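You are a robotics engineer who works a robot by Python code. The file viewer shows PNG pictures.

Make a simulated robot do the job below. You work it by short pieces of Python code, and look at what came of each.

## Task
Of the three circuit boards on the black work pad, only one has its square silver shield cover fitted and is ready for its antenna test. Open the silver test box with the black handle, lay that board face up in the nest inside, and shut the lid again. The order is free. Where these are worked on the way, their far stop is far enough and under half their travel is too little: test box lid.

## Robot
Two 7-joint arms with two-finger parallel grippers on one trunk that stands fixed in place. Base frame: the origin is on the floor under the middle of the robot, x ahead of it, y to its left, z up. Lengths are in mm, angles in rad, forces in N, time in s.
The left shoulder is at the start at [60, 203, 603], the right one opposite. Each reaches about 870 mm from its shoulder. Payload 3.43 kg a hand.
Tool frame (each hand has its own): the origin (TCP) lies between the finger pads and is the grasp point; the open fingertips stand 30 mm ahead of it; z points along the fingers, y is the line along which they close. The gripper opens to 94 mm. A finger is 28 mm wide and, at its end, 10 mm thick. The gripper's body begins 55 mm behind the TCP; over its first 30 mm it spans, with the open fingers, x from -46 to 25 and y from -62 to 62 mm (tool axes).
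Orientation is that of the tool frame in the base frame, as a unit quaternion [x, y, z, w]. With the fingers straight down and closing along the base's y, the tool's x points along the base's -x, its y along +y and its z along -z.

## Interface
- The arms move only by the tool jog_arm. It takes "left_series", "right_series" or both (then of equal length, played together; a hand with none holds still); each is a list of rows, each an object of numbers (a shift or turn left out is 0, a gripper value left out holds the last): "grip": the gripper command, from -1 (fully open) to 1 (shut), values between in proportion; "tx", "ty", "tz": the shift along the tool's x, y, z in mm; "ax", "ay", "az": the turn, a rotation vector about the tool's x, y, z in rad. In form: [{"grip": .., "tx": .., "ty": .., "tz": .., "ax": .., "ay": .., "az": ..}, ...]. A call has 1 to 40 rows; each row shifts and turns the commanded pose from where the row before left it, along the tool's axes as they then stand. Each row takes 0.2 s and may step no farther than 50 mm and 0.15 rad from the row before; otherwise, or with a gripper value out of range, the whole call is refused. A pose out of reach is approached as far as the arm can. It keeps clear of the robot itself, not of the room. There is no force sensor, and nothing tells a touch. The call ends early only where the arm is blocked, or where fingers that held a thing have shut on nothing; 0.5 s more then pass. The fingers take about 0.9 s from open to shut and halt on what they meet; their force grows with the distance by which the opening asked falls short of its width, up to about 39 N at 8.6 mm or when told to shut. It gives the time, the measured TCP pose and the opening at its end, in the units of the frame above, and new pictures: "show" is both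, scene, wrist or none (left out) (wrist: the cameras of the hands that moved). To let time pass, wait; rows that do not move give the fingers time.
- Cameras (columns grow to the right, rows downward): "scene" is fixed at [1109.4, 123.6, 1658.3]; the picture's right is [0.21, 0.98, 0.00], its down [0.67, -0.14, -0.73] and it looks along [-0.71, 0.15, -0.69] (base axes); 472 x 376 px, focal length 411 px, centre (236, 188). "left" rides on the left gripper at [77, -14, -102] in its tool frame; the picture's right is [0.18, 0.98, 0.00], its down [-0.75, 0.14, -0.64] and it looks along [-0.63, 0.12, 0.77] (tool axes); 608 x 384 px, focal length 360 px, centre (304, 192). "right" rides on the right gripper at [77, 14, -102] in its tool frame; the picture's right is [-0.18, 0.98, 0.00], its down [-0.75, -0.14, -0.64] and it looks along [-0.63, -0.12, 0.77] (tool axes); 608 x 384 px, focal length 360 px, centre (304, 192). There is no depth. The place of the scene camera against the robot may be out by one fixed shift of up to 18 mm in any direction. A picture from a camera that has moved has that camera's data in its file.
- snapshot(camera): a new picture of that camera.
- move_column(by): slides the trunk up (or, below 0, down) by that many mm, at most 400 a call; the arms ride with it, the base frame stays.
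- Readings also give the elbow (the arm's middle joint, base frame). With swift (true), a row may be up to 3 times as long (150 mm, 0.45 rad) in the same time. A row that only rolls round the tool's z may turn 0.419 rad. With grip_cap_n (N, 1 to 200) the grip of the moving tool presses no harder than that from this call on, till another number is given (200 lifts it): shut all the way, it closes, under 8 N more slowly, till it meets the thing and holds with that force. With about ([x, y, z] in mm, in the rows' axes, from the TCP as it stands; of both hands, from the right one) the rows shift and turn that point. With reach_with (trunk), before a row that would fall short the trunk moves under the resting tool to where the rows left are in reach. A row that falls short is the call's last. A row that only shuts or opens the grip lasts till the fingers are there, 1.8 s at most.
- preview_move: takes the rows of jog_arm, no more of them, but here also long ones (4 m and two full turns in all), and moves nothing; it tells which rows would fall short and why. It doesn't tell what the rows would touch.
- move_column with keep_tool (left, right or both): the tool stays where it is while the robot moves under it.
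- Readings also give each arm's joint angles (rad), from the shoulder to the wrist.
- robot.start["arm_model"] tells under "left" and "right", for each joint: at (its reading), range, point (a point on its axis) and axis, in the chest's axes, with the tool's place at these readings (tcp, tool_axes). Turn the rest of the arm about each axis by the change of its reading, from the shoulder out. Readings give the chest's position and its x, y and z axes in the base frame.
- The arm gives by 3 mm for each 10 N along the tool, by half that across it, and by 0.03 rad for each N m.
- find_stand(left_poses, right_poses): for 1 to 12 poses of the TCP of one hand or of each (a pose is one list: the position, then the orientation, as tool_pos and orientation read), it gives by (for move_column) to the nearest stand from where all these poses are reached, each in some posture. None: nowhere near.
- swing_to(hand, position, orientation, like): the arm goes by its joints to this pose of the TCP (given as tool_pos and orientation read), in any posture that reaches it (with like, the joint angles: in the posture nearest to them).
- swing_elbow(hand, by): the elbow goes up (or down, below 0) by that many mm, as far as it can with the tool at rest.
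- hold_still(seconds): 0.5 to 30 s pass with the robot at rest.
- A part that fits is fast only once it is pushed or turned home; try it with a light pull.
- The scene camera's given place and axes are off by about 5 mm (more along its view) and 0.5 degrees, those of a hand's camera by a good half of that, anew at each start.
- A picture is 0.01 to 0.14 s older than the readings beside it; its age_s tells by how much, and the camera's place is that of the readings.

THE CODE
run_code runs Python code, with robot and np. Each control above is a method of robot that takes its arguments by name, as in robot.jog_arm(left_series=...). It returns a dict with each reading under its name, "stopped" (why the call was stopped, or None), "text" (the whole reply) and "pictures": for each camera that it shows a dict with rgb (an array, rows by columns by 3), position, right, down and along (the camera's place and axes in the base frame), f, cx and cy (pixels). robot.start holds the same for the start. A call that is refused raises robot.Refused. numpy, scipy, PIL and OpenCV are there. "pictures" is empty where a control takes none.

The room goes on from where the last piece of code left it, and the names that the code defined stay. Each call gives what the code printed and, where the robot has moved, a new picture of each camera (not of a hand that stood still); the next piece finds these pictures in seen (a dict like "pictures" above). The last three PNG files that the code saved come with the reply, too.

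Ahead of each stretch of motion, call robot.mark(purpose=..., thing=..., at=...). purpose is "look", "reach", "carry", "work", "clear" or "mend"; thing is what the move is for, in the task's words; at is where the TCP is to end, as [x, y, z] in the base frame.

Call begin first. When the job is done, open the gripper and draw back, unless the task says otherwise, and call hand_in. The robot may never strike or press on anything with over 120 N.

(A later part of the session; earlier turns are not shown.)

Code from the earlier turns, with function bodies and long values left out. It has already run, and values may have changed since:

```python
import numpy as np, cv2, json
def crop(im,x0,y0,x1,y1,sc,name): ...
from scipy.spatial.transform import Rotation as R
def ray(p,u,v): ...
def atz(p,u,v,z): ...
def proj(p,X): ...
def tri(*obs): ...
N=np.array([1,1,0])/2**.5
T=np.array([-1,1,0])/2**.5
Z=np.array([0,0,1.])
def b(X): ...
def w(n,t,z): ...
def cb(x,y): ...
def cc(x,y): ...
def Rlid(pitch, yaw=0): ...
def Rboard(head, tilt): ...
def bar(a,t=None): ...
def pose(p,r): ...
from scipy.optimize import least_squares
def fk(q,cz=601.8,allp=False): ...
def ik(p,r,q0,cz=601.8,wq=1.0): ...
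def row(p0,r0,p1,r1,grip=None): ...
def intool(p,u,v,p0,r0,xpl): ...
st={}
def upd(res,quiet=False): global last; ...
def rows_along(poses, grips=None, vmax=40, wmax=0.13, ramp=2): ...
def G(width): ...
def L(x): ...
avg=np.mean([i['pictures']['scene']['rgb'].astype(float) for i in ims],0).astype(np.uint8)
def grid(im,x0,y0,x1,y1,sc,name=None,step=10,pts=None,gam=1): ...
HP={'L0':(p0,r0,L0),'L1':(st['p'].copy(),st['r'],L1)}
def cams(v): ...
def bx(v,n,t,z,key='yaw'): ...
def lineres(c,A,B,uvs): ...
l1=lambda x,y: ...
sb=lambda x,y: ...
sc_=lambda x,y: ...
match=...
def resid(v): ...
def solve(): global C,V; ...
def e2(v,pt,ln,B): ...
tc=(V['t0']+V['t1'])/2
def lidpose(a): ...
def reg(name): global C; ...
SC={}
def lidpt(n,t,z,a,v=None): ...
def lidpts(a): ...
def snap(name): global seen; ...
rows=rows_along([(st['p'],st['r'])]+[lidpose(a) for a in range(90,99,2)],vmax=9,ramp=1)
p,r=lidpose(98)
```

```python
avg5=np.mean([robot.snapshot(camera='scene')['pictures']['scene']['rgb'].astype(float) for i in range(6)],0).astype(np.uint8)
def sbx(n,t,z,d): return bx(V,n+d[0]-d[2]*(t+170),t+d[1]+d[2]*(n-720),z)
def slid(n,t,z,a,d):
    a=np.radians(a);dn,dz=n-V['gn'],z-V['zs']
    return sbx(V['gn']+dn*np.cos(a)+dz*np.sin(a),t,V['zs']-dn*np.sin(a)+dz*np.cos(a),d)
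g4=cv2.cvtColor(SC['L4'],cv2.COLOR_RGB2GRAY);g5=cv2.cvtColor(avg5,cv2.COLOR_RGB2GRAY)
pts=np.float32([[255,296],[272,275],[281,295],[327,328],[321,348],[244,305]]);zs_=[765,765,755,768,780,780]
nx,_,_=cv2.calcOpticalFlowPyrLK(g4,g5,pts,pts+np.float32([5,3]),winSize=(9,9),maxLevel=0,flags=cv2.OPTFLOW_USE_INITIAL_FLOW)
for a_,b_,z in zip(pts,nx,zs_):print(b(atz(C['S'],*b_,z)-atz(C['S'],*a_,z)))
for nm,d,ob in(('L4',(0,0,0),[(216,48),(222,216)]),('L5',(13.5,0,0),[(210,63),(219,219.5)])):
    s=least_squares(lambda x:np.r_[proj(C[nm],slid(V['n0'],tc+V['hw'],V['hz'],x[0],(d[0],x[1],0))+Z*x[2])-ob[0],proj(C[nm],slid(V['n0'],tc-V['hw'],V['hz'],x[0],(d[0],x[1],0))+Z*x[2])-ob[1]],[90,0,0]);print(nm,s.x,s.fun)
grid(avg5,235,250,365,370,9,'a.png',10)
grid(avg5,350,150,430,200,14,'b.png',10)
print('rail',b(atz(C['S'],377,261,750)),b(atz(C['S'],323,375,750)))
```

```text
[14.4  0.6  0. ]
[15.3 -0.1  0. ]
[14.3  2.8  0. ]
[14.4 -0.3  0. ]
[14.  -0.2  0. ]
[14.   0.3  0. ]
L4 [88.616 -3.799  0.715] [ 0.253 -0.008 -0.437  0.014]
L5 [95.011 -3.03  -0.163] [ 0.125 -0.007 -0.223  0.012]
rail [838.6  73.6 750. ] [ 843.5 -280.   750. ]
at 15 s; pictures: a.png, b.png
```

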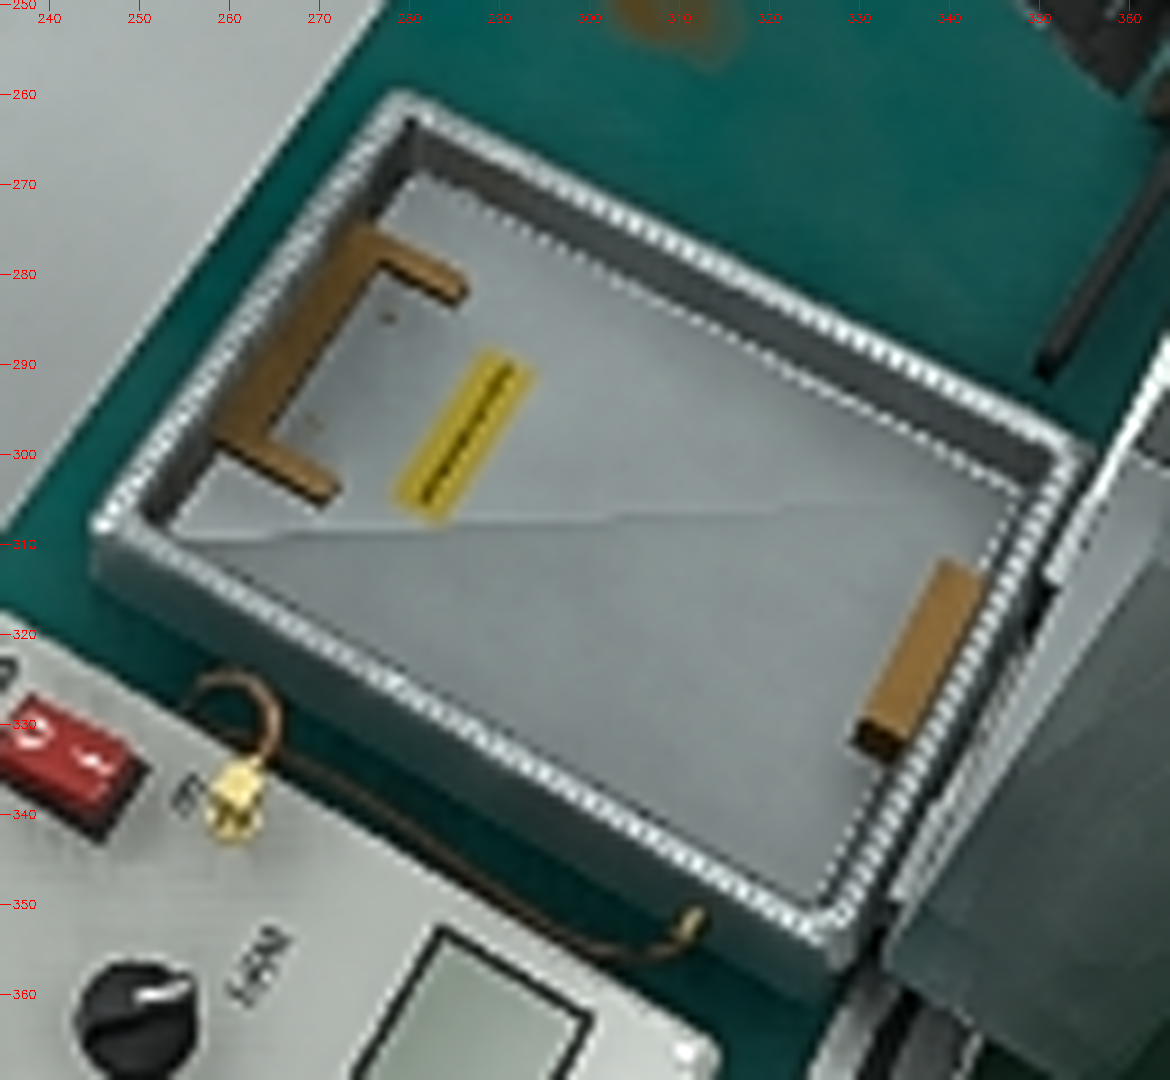

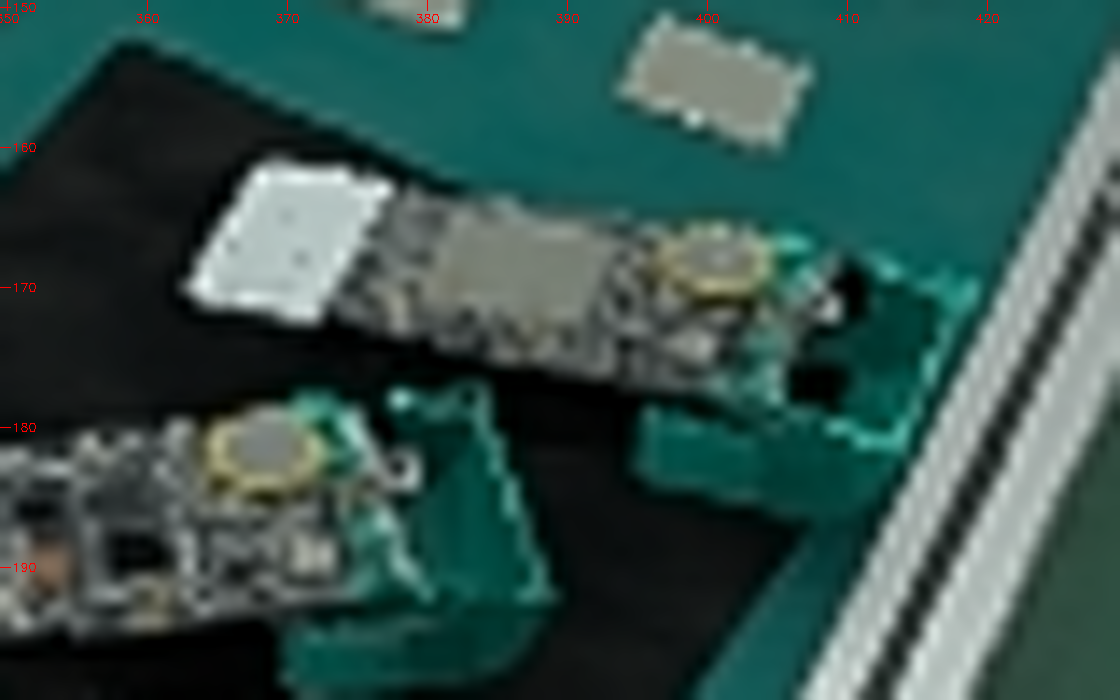

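```python
D=(14.3,0,0)
na=lambda x,y:(235+x/9,250+y/9);nb=lambda x,y:(350+x/14,150+y/14)
for z in (756,760,765,770):
    print(z,'U',[b(atz(C['S'],*na(*p),z))[:2] for p in [(382,258),(266,432),(457,298),(341,483),(470,284),(328,497)]],'blk',[b(atz(C['S'],*na(*p),z))[:2] for p in [(948,558),(860,718),(900,741),(850,742)]])
for z in (752,760,770,780,790):
    print(z,[b(atz(C['S'],*nb(*p),z))[:2] for p in [(180,297),(258,158),(318,324),(395,183),(905,447),(975,290),(635,475),(640,412),(520,262)]])
print('mid board',[b(atz(C['S'],*cc(*p),770))[:2] for p in [(262,435),(283,542),(675,385),(718,498)]])
```

```text
756 U [array([ 646.2, -125.4]), array([ 647. , -191.6]), array([ 670.1, -125.4]), array([ 671.6, -193.8]), array([ 670.9, -119.3]), array([ 670.8, -199.4])] blk [array([ 816.4, -124.5]), array([ 815.4, -179.2]), array([ 826.4, -179.3]), array([ 815.9, -186.6])]
760 U [array([ 647.2, -128. ]), array([ 648. , -193.8]), array([ 671. , -127.9]), array([ 672.5, -196.1]), array([ 671.9, -121.9]), array([ 671.7, -201.6])] blk [array([ 816.7, -127. ]), array([ 815.7, -181.5]), array([ 826.7, -181.6]), array([ 816.2, -188.9])]
765 U [array([ 648.5, -131.1]), array([ 649.3, -196.6]), array([ 672.2, -131.1]), array([ 673.7, -198.9]), array([ 673. , -125.1]), array([ 672.9, -204.4])] blk [array([ 817. , -130.2]), array([ 816. , -184.3]), array([ 827. , -184.5]), array([ 816.6, -191.7])]
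770 U [array([ 649.8, -134.3]), array([ 650.7, -199.4]), array([ 673.4, -134.3]), array([ 674.9, -201.6]), array([ 674.2, -128.3]), array([ 674.1, -207.1])] blk [array([ 817.4, -133.4]), array([ 816.4, -187.2]), array([ 827.3, -187.4]), array([ 816.9, -194.5])]
752 [array([676.7, 398.1]), array([674. , 457.6]), array([707.1, 407. ]), array([704.8, 467. ]), array([834. , 440.9]), array([832.3, 505.4]), array([785.3, 397. ]), array([779.6, 418.8]), array([739.3, 455.2])]
760 [array([678.5, 388.4]), array([675.8, 447.3]), array([708.6, 397.1]), array([706.4, 456.6]), array([834.4, 430.8]), array([832.7, 494.7]), array([786.1, 387.3]), array([780.5, 408.8]), array([740.6, 445. ])]
770 [array([680.8, 376.2]), array([678.1, 434.4]), array([710.6, 384.8]), array([708.3, 443.6]), array([834.9, 418.1]), array([833.2, 481.3]), array([787.2, 375.1]), array([781.6, 396.4]), array([742.2, 432.1])]
780 [array([683., 364.]), array([680.4, 421.6]), array([712.5, 372.6]), array([710.3, 430.7]), array([835.4, 405.4]), array([833.7, 467.9]), array([788.3, 362.9]), array([782.7, 384. ]), array([743.7, 419.3])]
790 [array([685.3, 351.8]), array([682.7, 408.7]), array([714.4, 360.3]), array([712.2, 417.7]), array([835.9, 392.7]), array([834.3, 454.5]), array([789.3, 350.7]), array([783.8, 371.5]), array([745.3, 406.5])]
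mid board [array([623.1, 265.2]), array([653.7, 214.7]), array([747.8, 383.6]), array([782.8, 329.6])]
at 15 s; pictures: none, as the robot has not moved
```

```python
from scipy.interpolate import CubicSpline,PchipInterpolator
from scipy.spatial.transform import RotationSpline
OPEN=(st['p'].copy(),st['r'],st['q'].copy())
def camat(p,r):
    p_,r_,_=HP['L5'];c=C['L5'];Rr=r*r_.inv()
    return dict(c,position=p+Rr.apply(c['position']-p_),**{k:Rr.apply(c[k]) for k in('right','down','along')})
def spline(keys,n=60):
    ps=np.array([k[0] for k in keys]);s=np.r_[0,np.cumsum(np.linalg.norm(np.diff(ps,axis=0),axis=1))]
    cs=PchipInterpolator(s,np.array([[p@N,p@T,p[2]] for p in ps]));rs=RotationSpline(s,R.concatenate([k[1] for k in keys]))
    return [(w(*cs(u)),rs(u)) for u in np.linspace(0,s[-1],n)]
k0=(st['p'],st['r']);k1=(st['p']-55*st['r'].apply([0,0,1]),st['r'])
k2=(w(715,-20,985),Rlid(48,5));k3=(w(680,402,860),Rboard(14,25))
path=spline([k0,k1,k2,k3]);q=st['q']
for i,(p,r) in enumerate(path):
    q,e,er=ik(p,r,q,st['cz'])
    if i%3==0 or i==59: print(i,b(p),q.round(2),round(e,1),proj(camat(p,r),[w(650,-168,760),w(685,-168,755),w(820,-168,765)]).round().tolist())
rows=rows_along(path);print(len(rows),robot.preview_move(left_series=rows)['text'])
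```

```text
0 [ 881.9 -145.7 1031.4] [ 0.18  0.52  0.    0.74 -0.98  0.37 -0.94] 0.0 [[16573.0, -7558.0], [-8283.0, 3419.0], [-802.0, 205.0]]
3 [ 848.4 -136.8 1034.9] [ 0.05  0.37 -0.17  1.   -1.18  0.29 -0.66] 0.0 [[-5740.0, 2644.0], [-2619.0, 1082.0], [-569.0, 132.0]]
6 [ 819.1 -124.2 1034.8] [-0.03  0.26 -0.22  1.16 -1.28  0.32 -0.56] 0.0 [[-1889.0, 898.0], [-1269.0, 543.0], [-367.0, 90.0]]
9 [ 789.7 -106.5 1028.6] [-0.03  0.17 -0.17  1.25 -1.15  0.45 -0.7 ] 0.0 [[-793.0, 412.0], [-593.0, 287.0], [-160.0, 63.0]]
12 [ 761.2  -84.7 1017.6] [-0.03  0.1  -0.13  1.27 -0.97  0.64 -0.86] 0.0 [[-347.0, 242.0], [-252.0, 183.0], [2.0, 59.0]]
15 [ 736.8  -60.2 1004.2] [-0.03  0.07 -0.11  1.24 -0.82  0.87 -0.97] 0.0 [[-125.0, 182.0], [-64.0, 149.0], [117.0, 75.0]]
18 [720.  -34.5 991.2] [-0.01  0.08 -0.11  1.15 -0.7   1.09 -1.03] 0.0 [[-6.0, 169.0], [43.0, 148.0], [192.0, 102.0]]
21 [712.7  -8.8 980.7] [ 0.02  0.12 -0.13  1.04 -0.6   1.28 -1.07] 0.0 [[52.0, 174.0], [95.0, 160.0], [233.0, 134.0]]
24 [707.6  17.7 970.8] [ 0.07  0.15 -0.16  0.96 -0.53  1.41 -1.07] 0.0 [[76.0, 185.0], [118.0, 176.0], [249.0, 166.0]]
27 [703.  45. 961.] [ 0.11  0.15 -0.19  0.94 -0.48  1.48 -1.03] 0.0 [[79.0, 196.0], [120.0, 191.0], [247.0, 194.0]]
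30 [698.9  73.4 951.2] [ 0.16  0.13 -0.22  0.95 -0.44  1.51 -0.97] 0.0 [[63.0, 205.0], [105.0, 204.0], [230.0, 217.0]]
33 [695.1 102.7 941.5] [ 0.2   0.1  -0.26  1.   -0.4   1.49 -0.9 ] 0.0 [[30.0, 210.0], [74.0, 211.0], [200.0, 234.0]]
36 [691.8 133.1 931.8] [ 0.24  0.06 -0.29  1.06 -0.37  1.45 -0.81] 0.0 [[-22.0, 208.0], [26.0, 213.0], [158.0, 244.0]]
39 [688.9 164.5 922.2] [ 0.27  0.01 -0.33  1.12 -0.35  1.4  -0.72] 0.0 [[-97.0, 199.0], [-41.0, 206.0], [103.0, 247.0]]
42 [686.4 196.9 912.6] [ 0.31 -0.02 -0.37  1.17 -0.33  1.34 -0.63] 0.0 [[-205.0, 176.0], [-134.0, 189.0], [34.0, 242.0]]
45 [684.3 230.5 903.2] [ 0.36 -0.05 -0.42  1.21 -0.3   1.28 -0.55] 0.0 [[-370.0, 133.0], [-270.0, 154.0], [-55.0, 227.0]]
48 [682.7 265.1 893.8] [ 0.4  -0.06 -0.47  1.23 -0.25  1.22 -0.47] 0.0 [[-648.0, 47.0], [-484.0, 88.0], [-176.0, 198.0]]
51 [681.4 300.9 884.4] [ 0.46 -0.04 -0.53  1.23 -0.18  1.18 -0.42] 0.0 [[-1226.0, -153.0], [-874.0, -49.0], [-351.0, 147.0]]
54 [680.5 337.8 875.2] [ 0.52 -0.   -0.61  1.19 -0.08  1.17 -0.39] 0.0 [[-3167.0, -880.0], [-1822.0, -416.0], [-631.0, 49.0]]
57 [680.1 375.9 866.1] [ 0.63  0.07 -0.68  1.12  0.08  1.2  -0.39] 0.0 [[20974.0, 8580.0], [-7458.0, -2757.0], [-1157.0, -161.0]]
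59 [680. 402. 860.] [ 0.73  0.14 -0.71  1.04  0.21  1.25 -0.4 ] 0.0 [[4229.0, 2076.0], [13162.0, 5990.0], [-1860.0, -467.0]]
25 every row is in reach
at 15 s; pictures: scene
```

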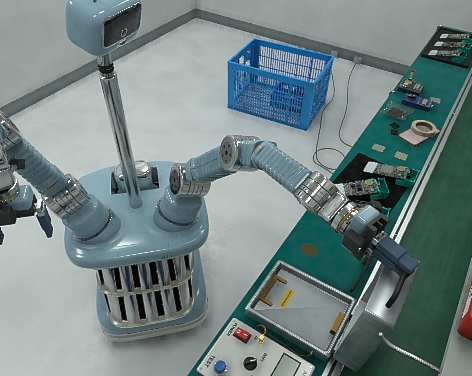

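```python
robot.mark(purpose='clear',thing='black handle of the test box lid',at=L(path[22][0]))
rows=[{'grip':G(25)}]+rows_along(path[:23],vmax=35)
upd(robot.jog_arm(left_series=rows))
snap('L6')
grid(seen['left']['rgb'],0,30,290,260,5,'a.png',20)
grid(seen['scene']['rgb'],220,160,472,376,5,'b.png',20)
```

```text
stopped None t 18.4 p [504.3 503.6 976.7] bench [712.7  -0.5 976.7] w 25.1 q [ 0.028  0.134 -0.161  1.002 -0.562  1.325 -1.077] cz 690.0 elbow [ 328.8  129.  1003.2]
at 18 s; pictures: scene, left, a.png, b.png
```

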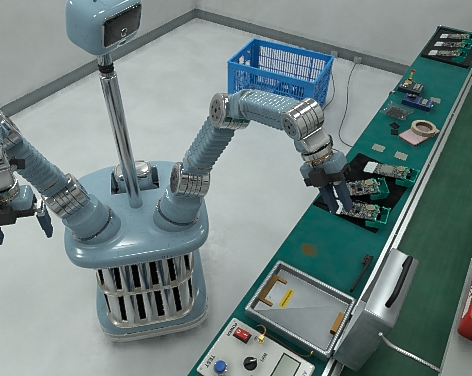

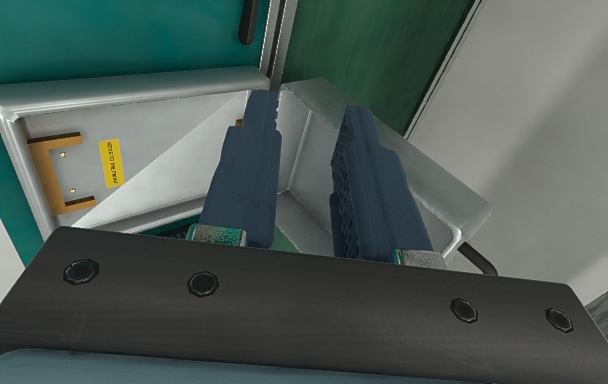

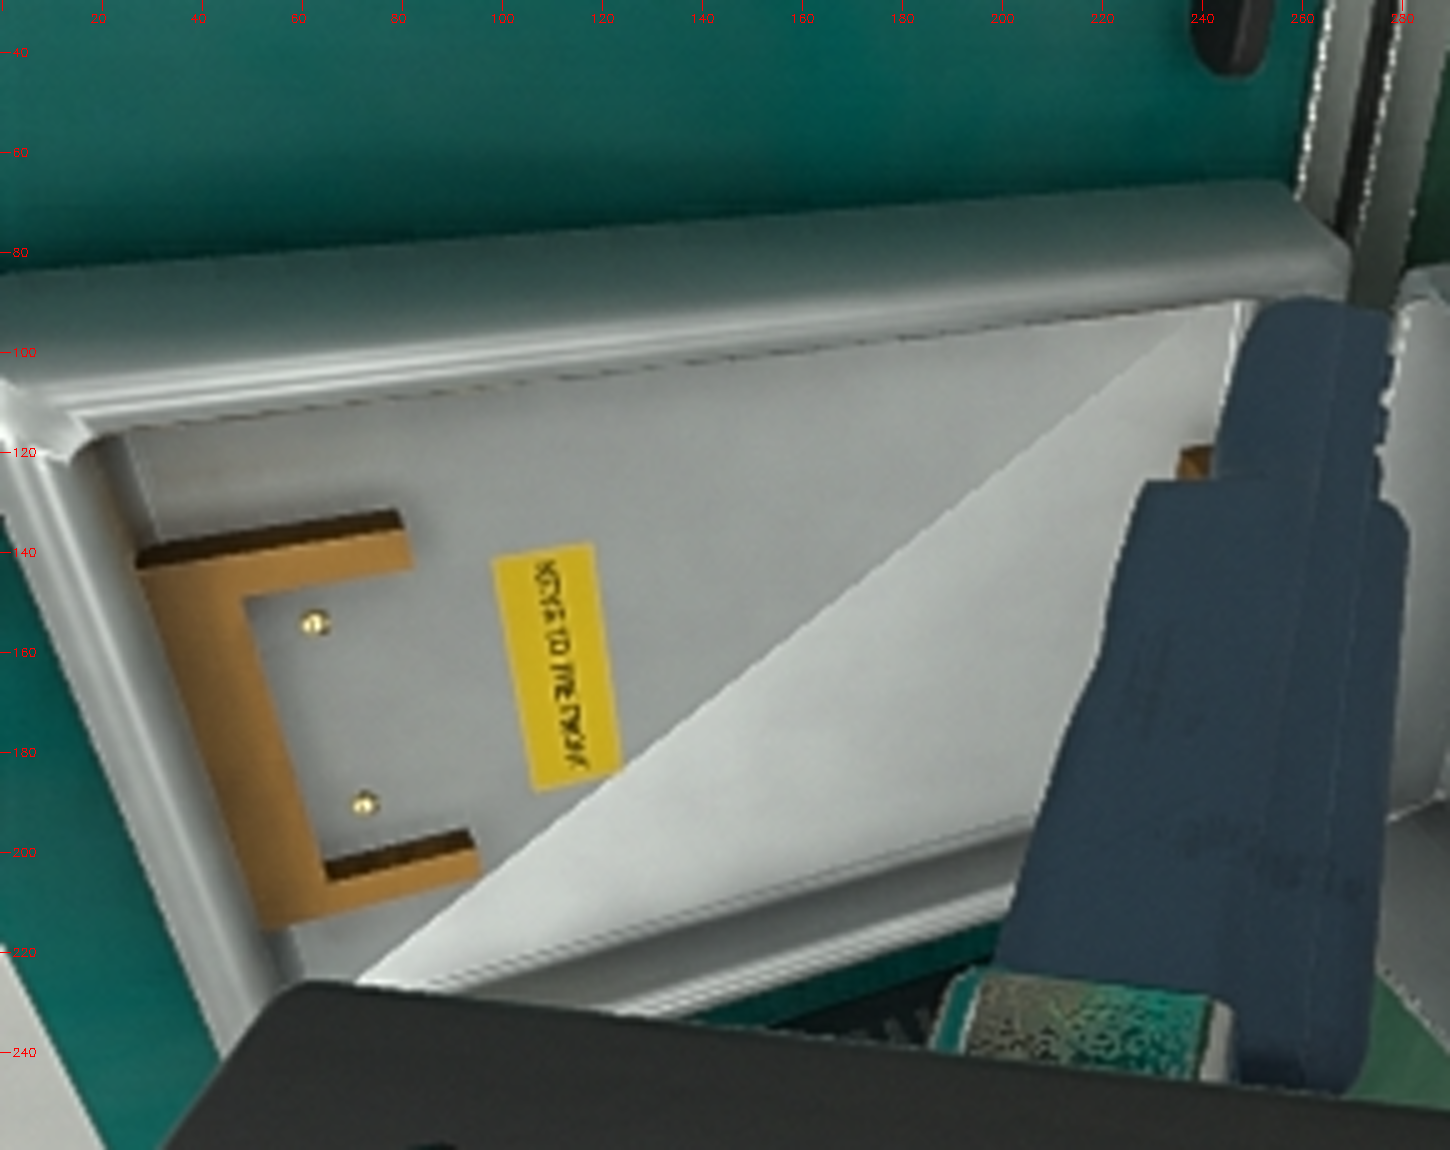

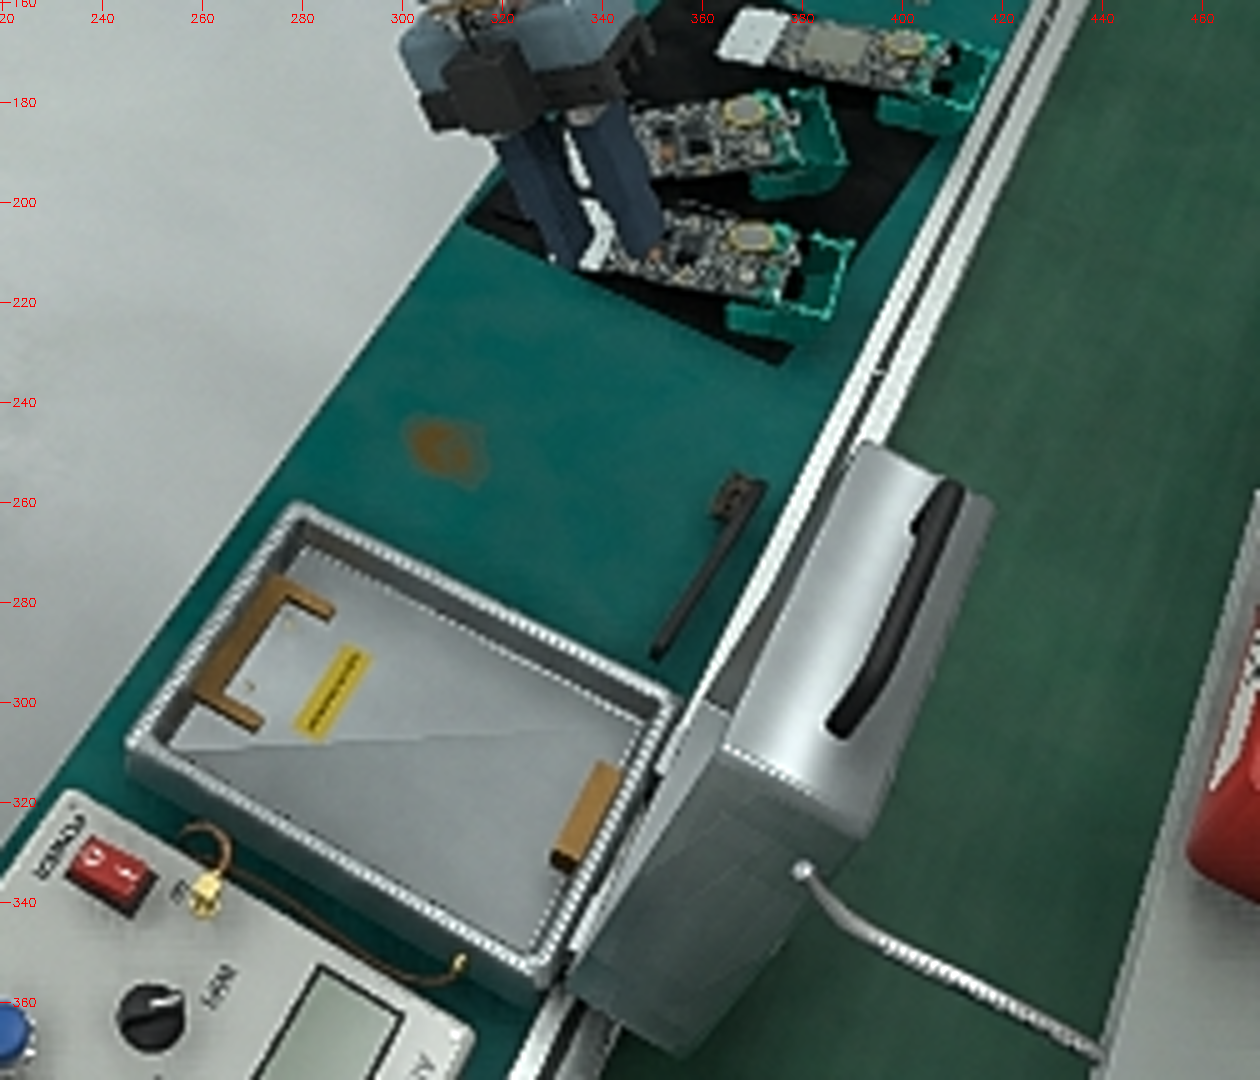

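```python
l6=lambda x,y:(x/5,30+y/5)
match.update({'Ua':[('S',na(382,258)),('L6',l6(244,598))],'Ub':[('S',na(268,438)),('L6',l6(328,883))],'Uc':[('S',na(458,297)),('L6',l6(413,568))],'Ud':[('S',na(341,483)),('L6',l6(474,846))],
 'ya':[('S',na(490,347)),('L6',l6(492,558))],'yb':[('S',na(536,372)),('L6',l6(593,542))],'yc':[('S',na(440,526)),('L6',l6(624,775))],'yd':[('S',na(392,497)),('L6',l6(534,794))],
 'pa':[('S',na(389,317)),('L6',l6(315,623))],'pb':[('S',na(314,422)),('L6',l6(365,803))],'br':[('S',na(1047,365)),('L6',l6(1232,52))]})
solve()
robot.mark(purpose='reach',thing='circuit board with the silver shield cover',at=L(path[-1][0]))
pp=[(st['p'],st['r'])]+path[24:]
rows=rows_along(pp,np.interp(np.arange(len(pp)),[0,25],[G(25),G(86)]),vmax=40)
upd(robot.jog_arm(left_series=rows))
snap('L7')
grid(seen['left']['rgb'],130,0,480,270,4,'a.png',20)
grid(seen['scene']['rgb'],290,80,440,220,8,'b.png',20)
```

```text
sx -1.6±4.1, sy 11.0±4.0, sz -16.0±3.3, sa 0.009±0.003, sb -0.004±0.005, sc 0.004±0.003, lx -5.7±0.6, ly 0.3±0.6, lz 2.8±0.9, la -0.003±0.003, lb 0.006±0.003, lc 0.002±0.003, ft 29.7±0.8, fy 0.9±0.3, fw 13.7±0.3, n0 611.6±0.9, n1 825.5±1.4, t0 -252.3±0.9, t1 -84.7±1.0, zt 749.1±0.7, zs 781.0±0.9, zl 836.8±0.6, hn 576.3±0.8, hz 813.7±0.5, hw 50.4±0.4, en 600.3±0.8, eyaw 0.004±0.003, gn 830.6±1.5, gw 49.9±1.5
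{'O': [658.0, -326.9, 819.3], 'I': [674.1, -326.5, 822.1], 'lab': [765.2, -228.7, 837.3], 'sma': [707.8, -316.1, 824.9], 'lab2': [763.7, -109.0, 837.1], 'lab3': [695.0, -108.4, 836.9], 'Ua': [650.0, -134.1, 770.1], 'Ub': [650.5, -200.0, 768.8], 'Uc': [673.3, -133.6, 769.9], 'Ud': [673.9, -200.5, 768.0], 'ya': [686.0, -138.9, 763.4], 'yb': [701.4, -138.9, 763.8], 'yc': [701.6, -194.9, 764.3], 'yd': [686.1, -194.5, 764.1], 'pa': [658.7, -146.0, 763.9], 'pb': [658.7, -186.7, 765.1], 'br': [817.2, -56.3, 760.4]}
[ 0.5  0.1  1.7 -1.2  0.5 -0.8  0.5 -0.2  0.2  0.2  0.2 -0.  -0.2  0.5
  0.1  0.8  0.5  0.2 -0.3  0.1 -0.7 -0.3 -0.2  0.2  0.1  0.4 -0.3  0.4
  0.   0.1 -0.1  1.2  0.  -1.  -1.  -0.4 -0.1  0.3  0.8  0.5 -0.2  0.3
 -0.3 -0.  -0.1  0.   0.   1.1  0.   0.7  0.3  0.4 -0.2 -1.2 -0.9 -0.3
 -1.2  0.2 -0.4 -0.1 -0.4 -0.   0.4 -0.3  0.3  1.1 -0.6  0.3  0.2  0.1
 -0.1  0.5 -1.   0.5  1.1 -0.1 -0.1  0.1  0.   0.1 -0.5  0.1  0.3 -0.4
 -0.3  0.1  0.2 -0.3 -0.   0.   0.  -0.   0.4 -0.2 -0.3  0.4  0.3 -0.4
 -0.2  0.1 -0.2  0.2  0.1 -0.1  0.2  0.1 -0.1  0.1 -0.7 -0.3  0.4 -0.3
  0.   0.  -0.   0.  -0.2 -0.1  0.1 -0.1 -0.4 -0.1  0.3 -0.1  0.4  0.1
 -0.2  0.1  0.2  0.  -0.1  0.1 -0.4 -0.1  0.3 -0.2 -0.2 -0.1  0.1 -0.1
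  0.2  0.1 -0.1  0.1  0.8 -0.1 -0.6  0.2  0.4 -0.2  0.5 -0.5 -0.4 -0.7
  0.5 -0.3  2.2 -2.7]
stopped None t 22.2 p [194.8 765.1 857. ] bench [678.8 403.3 857. ] w 86.7 q [ 0.695  0.134 -0.756  1.049  0.216  1.241 -0.408] cz 690.0 elbow [338.4 198.7 984.2]
at 22 s; pictures: scene, left, a.png, b.png
```

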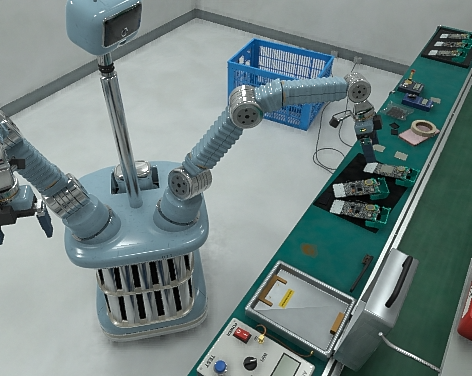

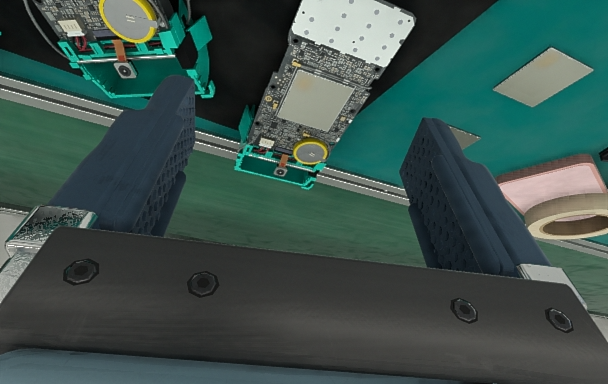

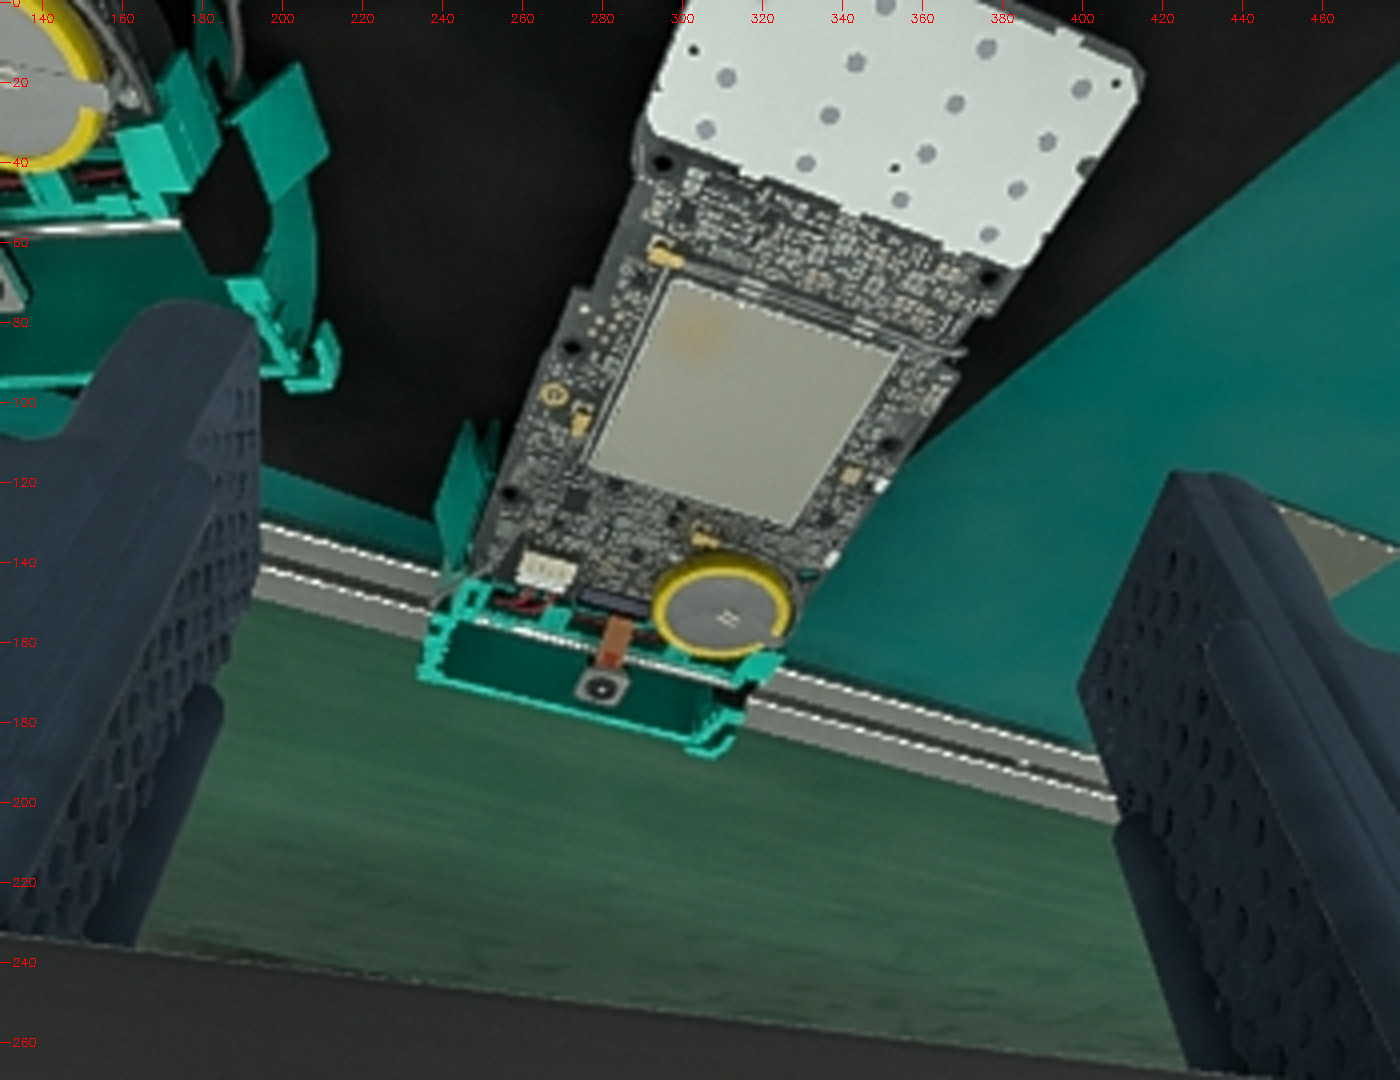

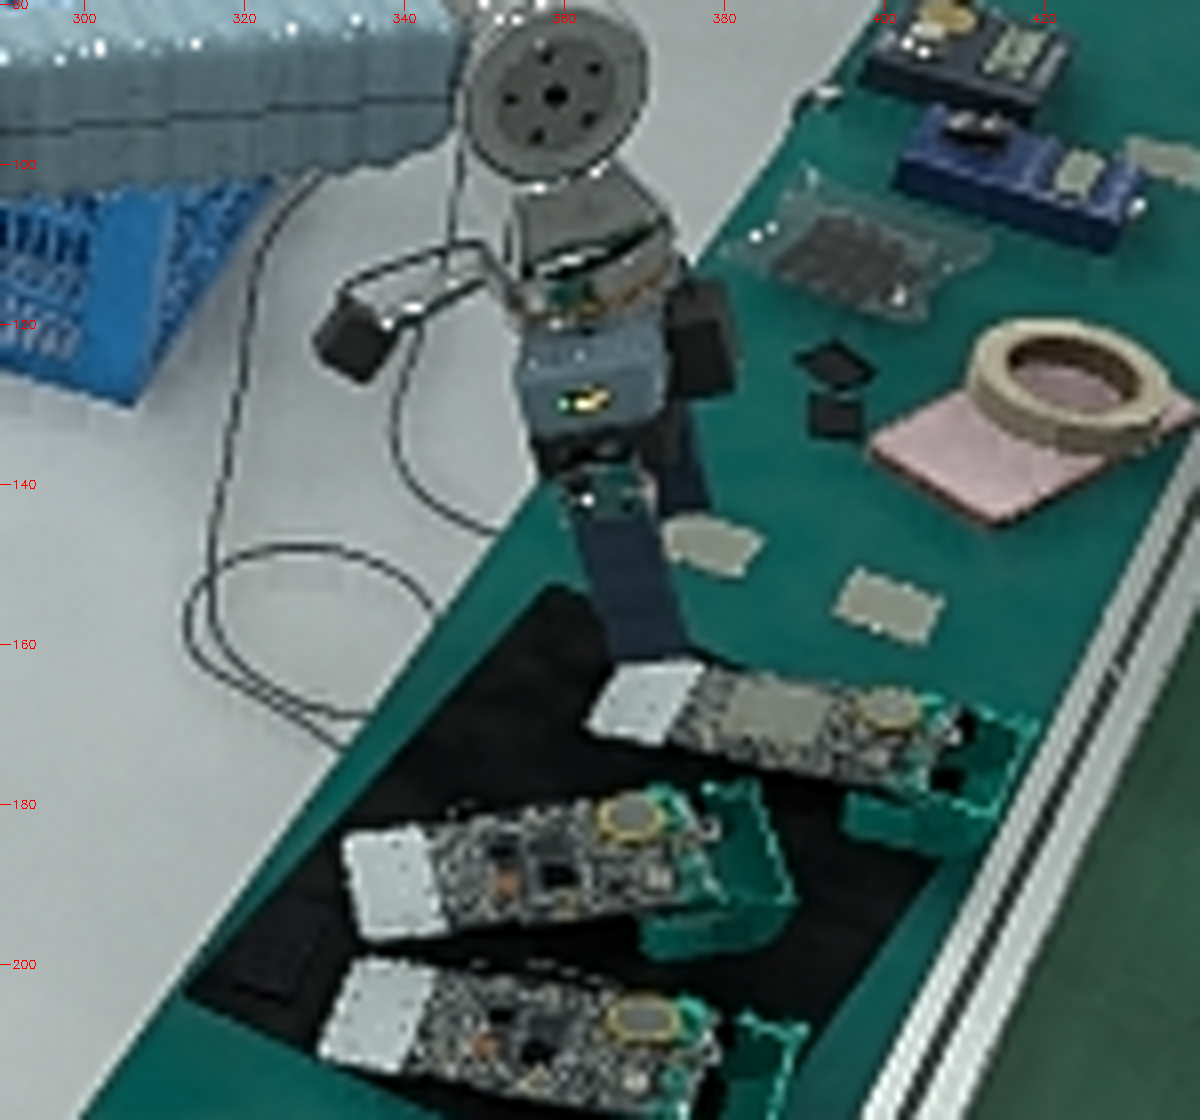

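```python
l7=lambda x,y:(130+x/4,y/4)
match.update({'w1':[('S',nb(258,158)),('L7',l7(1143,78))],'w2':[('S',nb(395,183)),('L7',l7(1020,270))],'w3':[('S',nb(318,324)),('L7',l7(643,130))],
'coin':[('S',nb(715,258)),('L7',l7(722,612))],'con':[('S',nb(697,342)),('L7',l7(547,570))],'g1':[('S',nb(905,447)),('L7',l7(420,678))],'g2':[('S',nb(975,288)),('L7',l7(715,757))],
'q1':[('S',nb(615,90)),('L7',(551.5,47.5))],'q2':[('S',nb(663,14)),('L7',(593,70))],'q3':[('S',nb(813,68)),('L7',(533,108.5))],'q4':[('S',nb(775,152)),('L7',(493,89.5))],
'sh':[('S',nb(520,266)),('L7',l7(735,411))],'gb':[('S',nb(635,475)),('L7',l7(468,420))]})
solve()
X=lambda k:np.array([V[k+a] for a in 'xyz'])
for z in (765,770,775,780):
    print(z,[b(atz(C['L7'],*l7(*p),z))[:2] for p in [(688,0),(632,150),(572,292),(470,555),(1146,75),(995,312),(960,375),(815,600),(1010,0)]])
grid(seen['left']['rgb'],0,0,230,120,6,'a.png',20,gam=.6)
grid(seen['left']['rgb'],220,0,430,200,6,'b.png',20,gam=.6)
grid(avg,320,150,430,240,12,'c.png',20,gam=.5)
```

```text
sx -12.8±3.2, sy 11.4±2.7, sz -3.7±2.8, sa 0.007±0.002, sb -0.021±0.004, sc 0.001±0.002, lx -4.8±0.6, ly -0.7±0.5, lz 3.5±0.9, la -0.013±0.002, lb 0.004±0.003, lc 0.008±0.003, ft 30.8±0.8, fy 1.1±0.3, fw 13.8±0.3, n0 613.4±0.8, n1 827.5±1.3, t0 -252.9±0.9, t1 -85.3±1.0, zt 748.4±0.7, zs 781.0±0.9, zl 836.8±0.6, hn 577.9±0.8, hz 813.1±0.5, hw 50.7±0.4, en 602.4±0.8, eyaw -0.004±0.003, gn 833.3±1.4, gw 49.7±1.5
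{'O': [658.6, -327.4, 819.5], 'I': [674.8, -327.1, 822.5], 'lab': [766.8, -229.7, 838.9], 'sma': [708.7, -316.8, 825.7], 'lab2': [766.0, -109.7, 838.5], 'lab3': [697.1, -108.8, 837.6], 'Ua': [651.5, -134.0, 767.1], 'Ub': [651.7, -199.9, 766.1], 'Uc': [675.0, -133.6, 767.2], 'Ud': [675.3, -200.5, 765.5], 'ya': [687.9, -139.0, 760.8], 'yb': [703.3, -139.0, 761.4], 'yc': [703.2, -195.0, 762.0], 'yd': [687.6, -194.6, 761.7], 'pa': [660.3, -146.0, 761.0], 'pb': [660.1, -186.6, 762.3], 'br': [820.4, -56.9, 758.8], 'w1': [680.5, 458.3, 747.9], 'w2': [711.6, 460.9, 752.7], 'w3': [713.9, 401.7, 752.5], 'coin': [785.8, 447.7, 775.7], 'con': [790.9, 416.0, 774.3], 'g1': [840.2, 405.4, 775.5], 'g2': [838.7, 470.2, 776.7], 'q1': [725.4, 670.6, 624.0], 'q2': [726.4, 735.3, 619.4], 'q3': [771.9, 696.9, 651.0], 'q4': [773.4, 642.3, 649.7], 'sh': [747.6, 431.9, 764.2], 'gb': [790.9, 397.9, 747.9]}
[ 0.5  0.1  1.7 -1.   0.3 -1.3  0.3 -0.5 -0.3 -0.3 -0.4 -0.2  0.3  0.6
  0.5  1.3  0.8  1.3 -0.4 -0.1 -0.5 -0.4 -0.5  0.7 -0.1 -0.  -0.3  0.
 -0.2  0.9 -0.1  2.  -0.1 -1.2 -1.1 -0.5 -0.1  0.4  0.2  0.   0.3  0.3
 -0.6  0.1 -0.3 -0.8 -0.1  1.2  0.1  0.9 -0.3 -0.1 -0.2 -1.8 -1.2 -0.2
 -1.4 -0.1 -0.2  0.1 -0.8 -0.3  0.5  0.2  0.2  1.  -0.3  0.5  0.9 -0.
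 -0.   0.1 -1.   0.2  1.1  0.2 -0.2  0.   0.1  0.2 -0.7  0.1  0.4 -0.5
 -0.5  0.1  0.3 -0.4 -0.2  0.1  0.2 -0.1  0.2 -0.1 -0.2  0.2  0.4 -0.7
 -0.3  0.2  0.1 -0.1 -0.   0.   0.   0.  -0.   0.  -0.8 -0.3  0.5 -0.3
 -0.1 -0.   0.1 -0.  -0.3 -0.1  0.2 -0.1 -0.6 -0.2  0.3 -0.2  0.2  0.
 -0.1  0.1 -0.  -0.   0.  -0.  -0.6 -0.2  0.4 -0.2 -0.3 -0.1  0.2 -0.1
  0.1  0.  -0.1  0.   0.8 -0.1 -0.5  0.2  1.4 -1.2 -0.2 -0.5  1.  -1.
 -0.2 -0.5  1.1 -0.8 -0.1 -0.4  0.8 -1.2 -0.3 -0.6  0.4 -0.5 -0.1 -0.2
  0.2 -0.3 -0.1 -0.2  0.8 -1.4 -0.4 -0.8 -3.1  4.8  1.2  2.7 -0.3  0.7
  0.2  0.4  0.2 -0.4 -0.1 -0.2 -1.9  3.3  0.9  2.   0.5 -0.5 -0.1 -0.3
  0.8 -0.8 -0.2 -0.5  0.1 -0.1  0.9 -0.9  0.1  0.2  1.2  0.3  2.3 -2.3]
765 [array([684.9, 396.8]), array([707.3, 398.8]), array([734.4, 400.1]), array([807.7, 405.5]), array([669.9, 448.7]), array([710. , 455.2]), array([723.4, 458.1]), array([789.8, 468.8]), array([668.9, 429.1])]
770 [array([681.4, 395.7]), array([703. , 397.5]), array([729.2, 398.9]), array([800.1, 404. ]), array([666.8, 445.8]), array([705.7, 452.1]), array([718.6, 454.9]), array([782.7, 465.2]), array([665.9, 426.9])]
775 [array([677.9, 394.5]), array([698.7, 396.3]), array([724. , 397.6]), array([792.4, 402.5]), array([663.8, 442.9]), array([701.3, 449. ]), array([713.8, 451.7]), array([775.6, 461.6]), array([662.9, 424.6])]
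780 [array([674.3, 393.3]), array([694.4, 395.1]), array([718.8, 396.3]), array([784.7, 401.1]), array([660.8, 440. ]), array([696.9, 445.8]), array([708.9, 448.4]), array([768.5, 458. ]), array([659.9, 422.4])]
at 22 s; pictures: a.png, b.png, c.png
```

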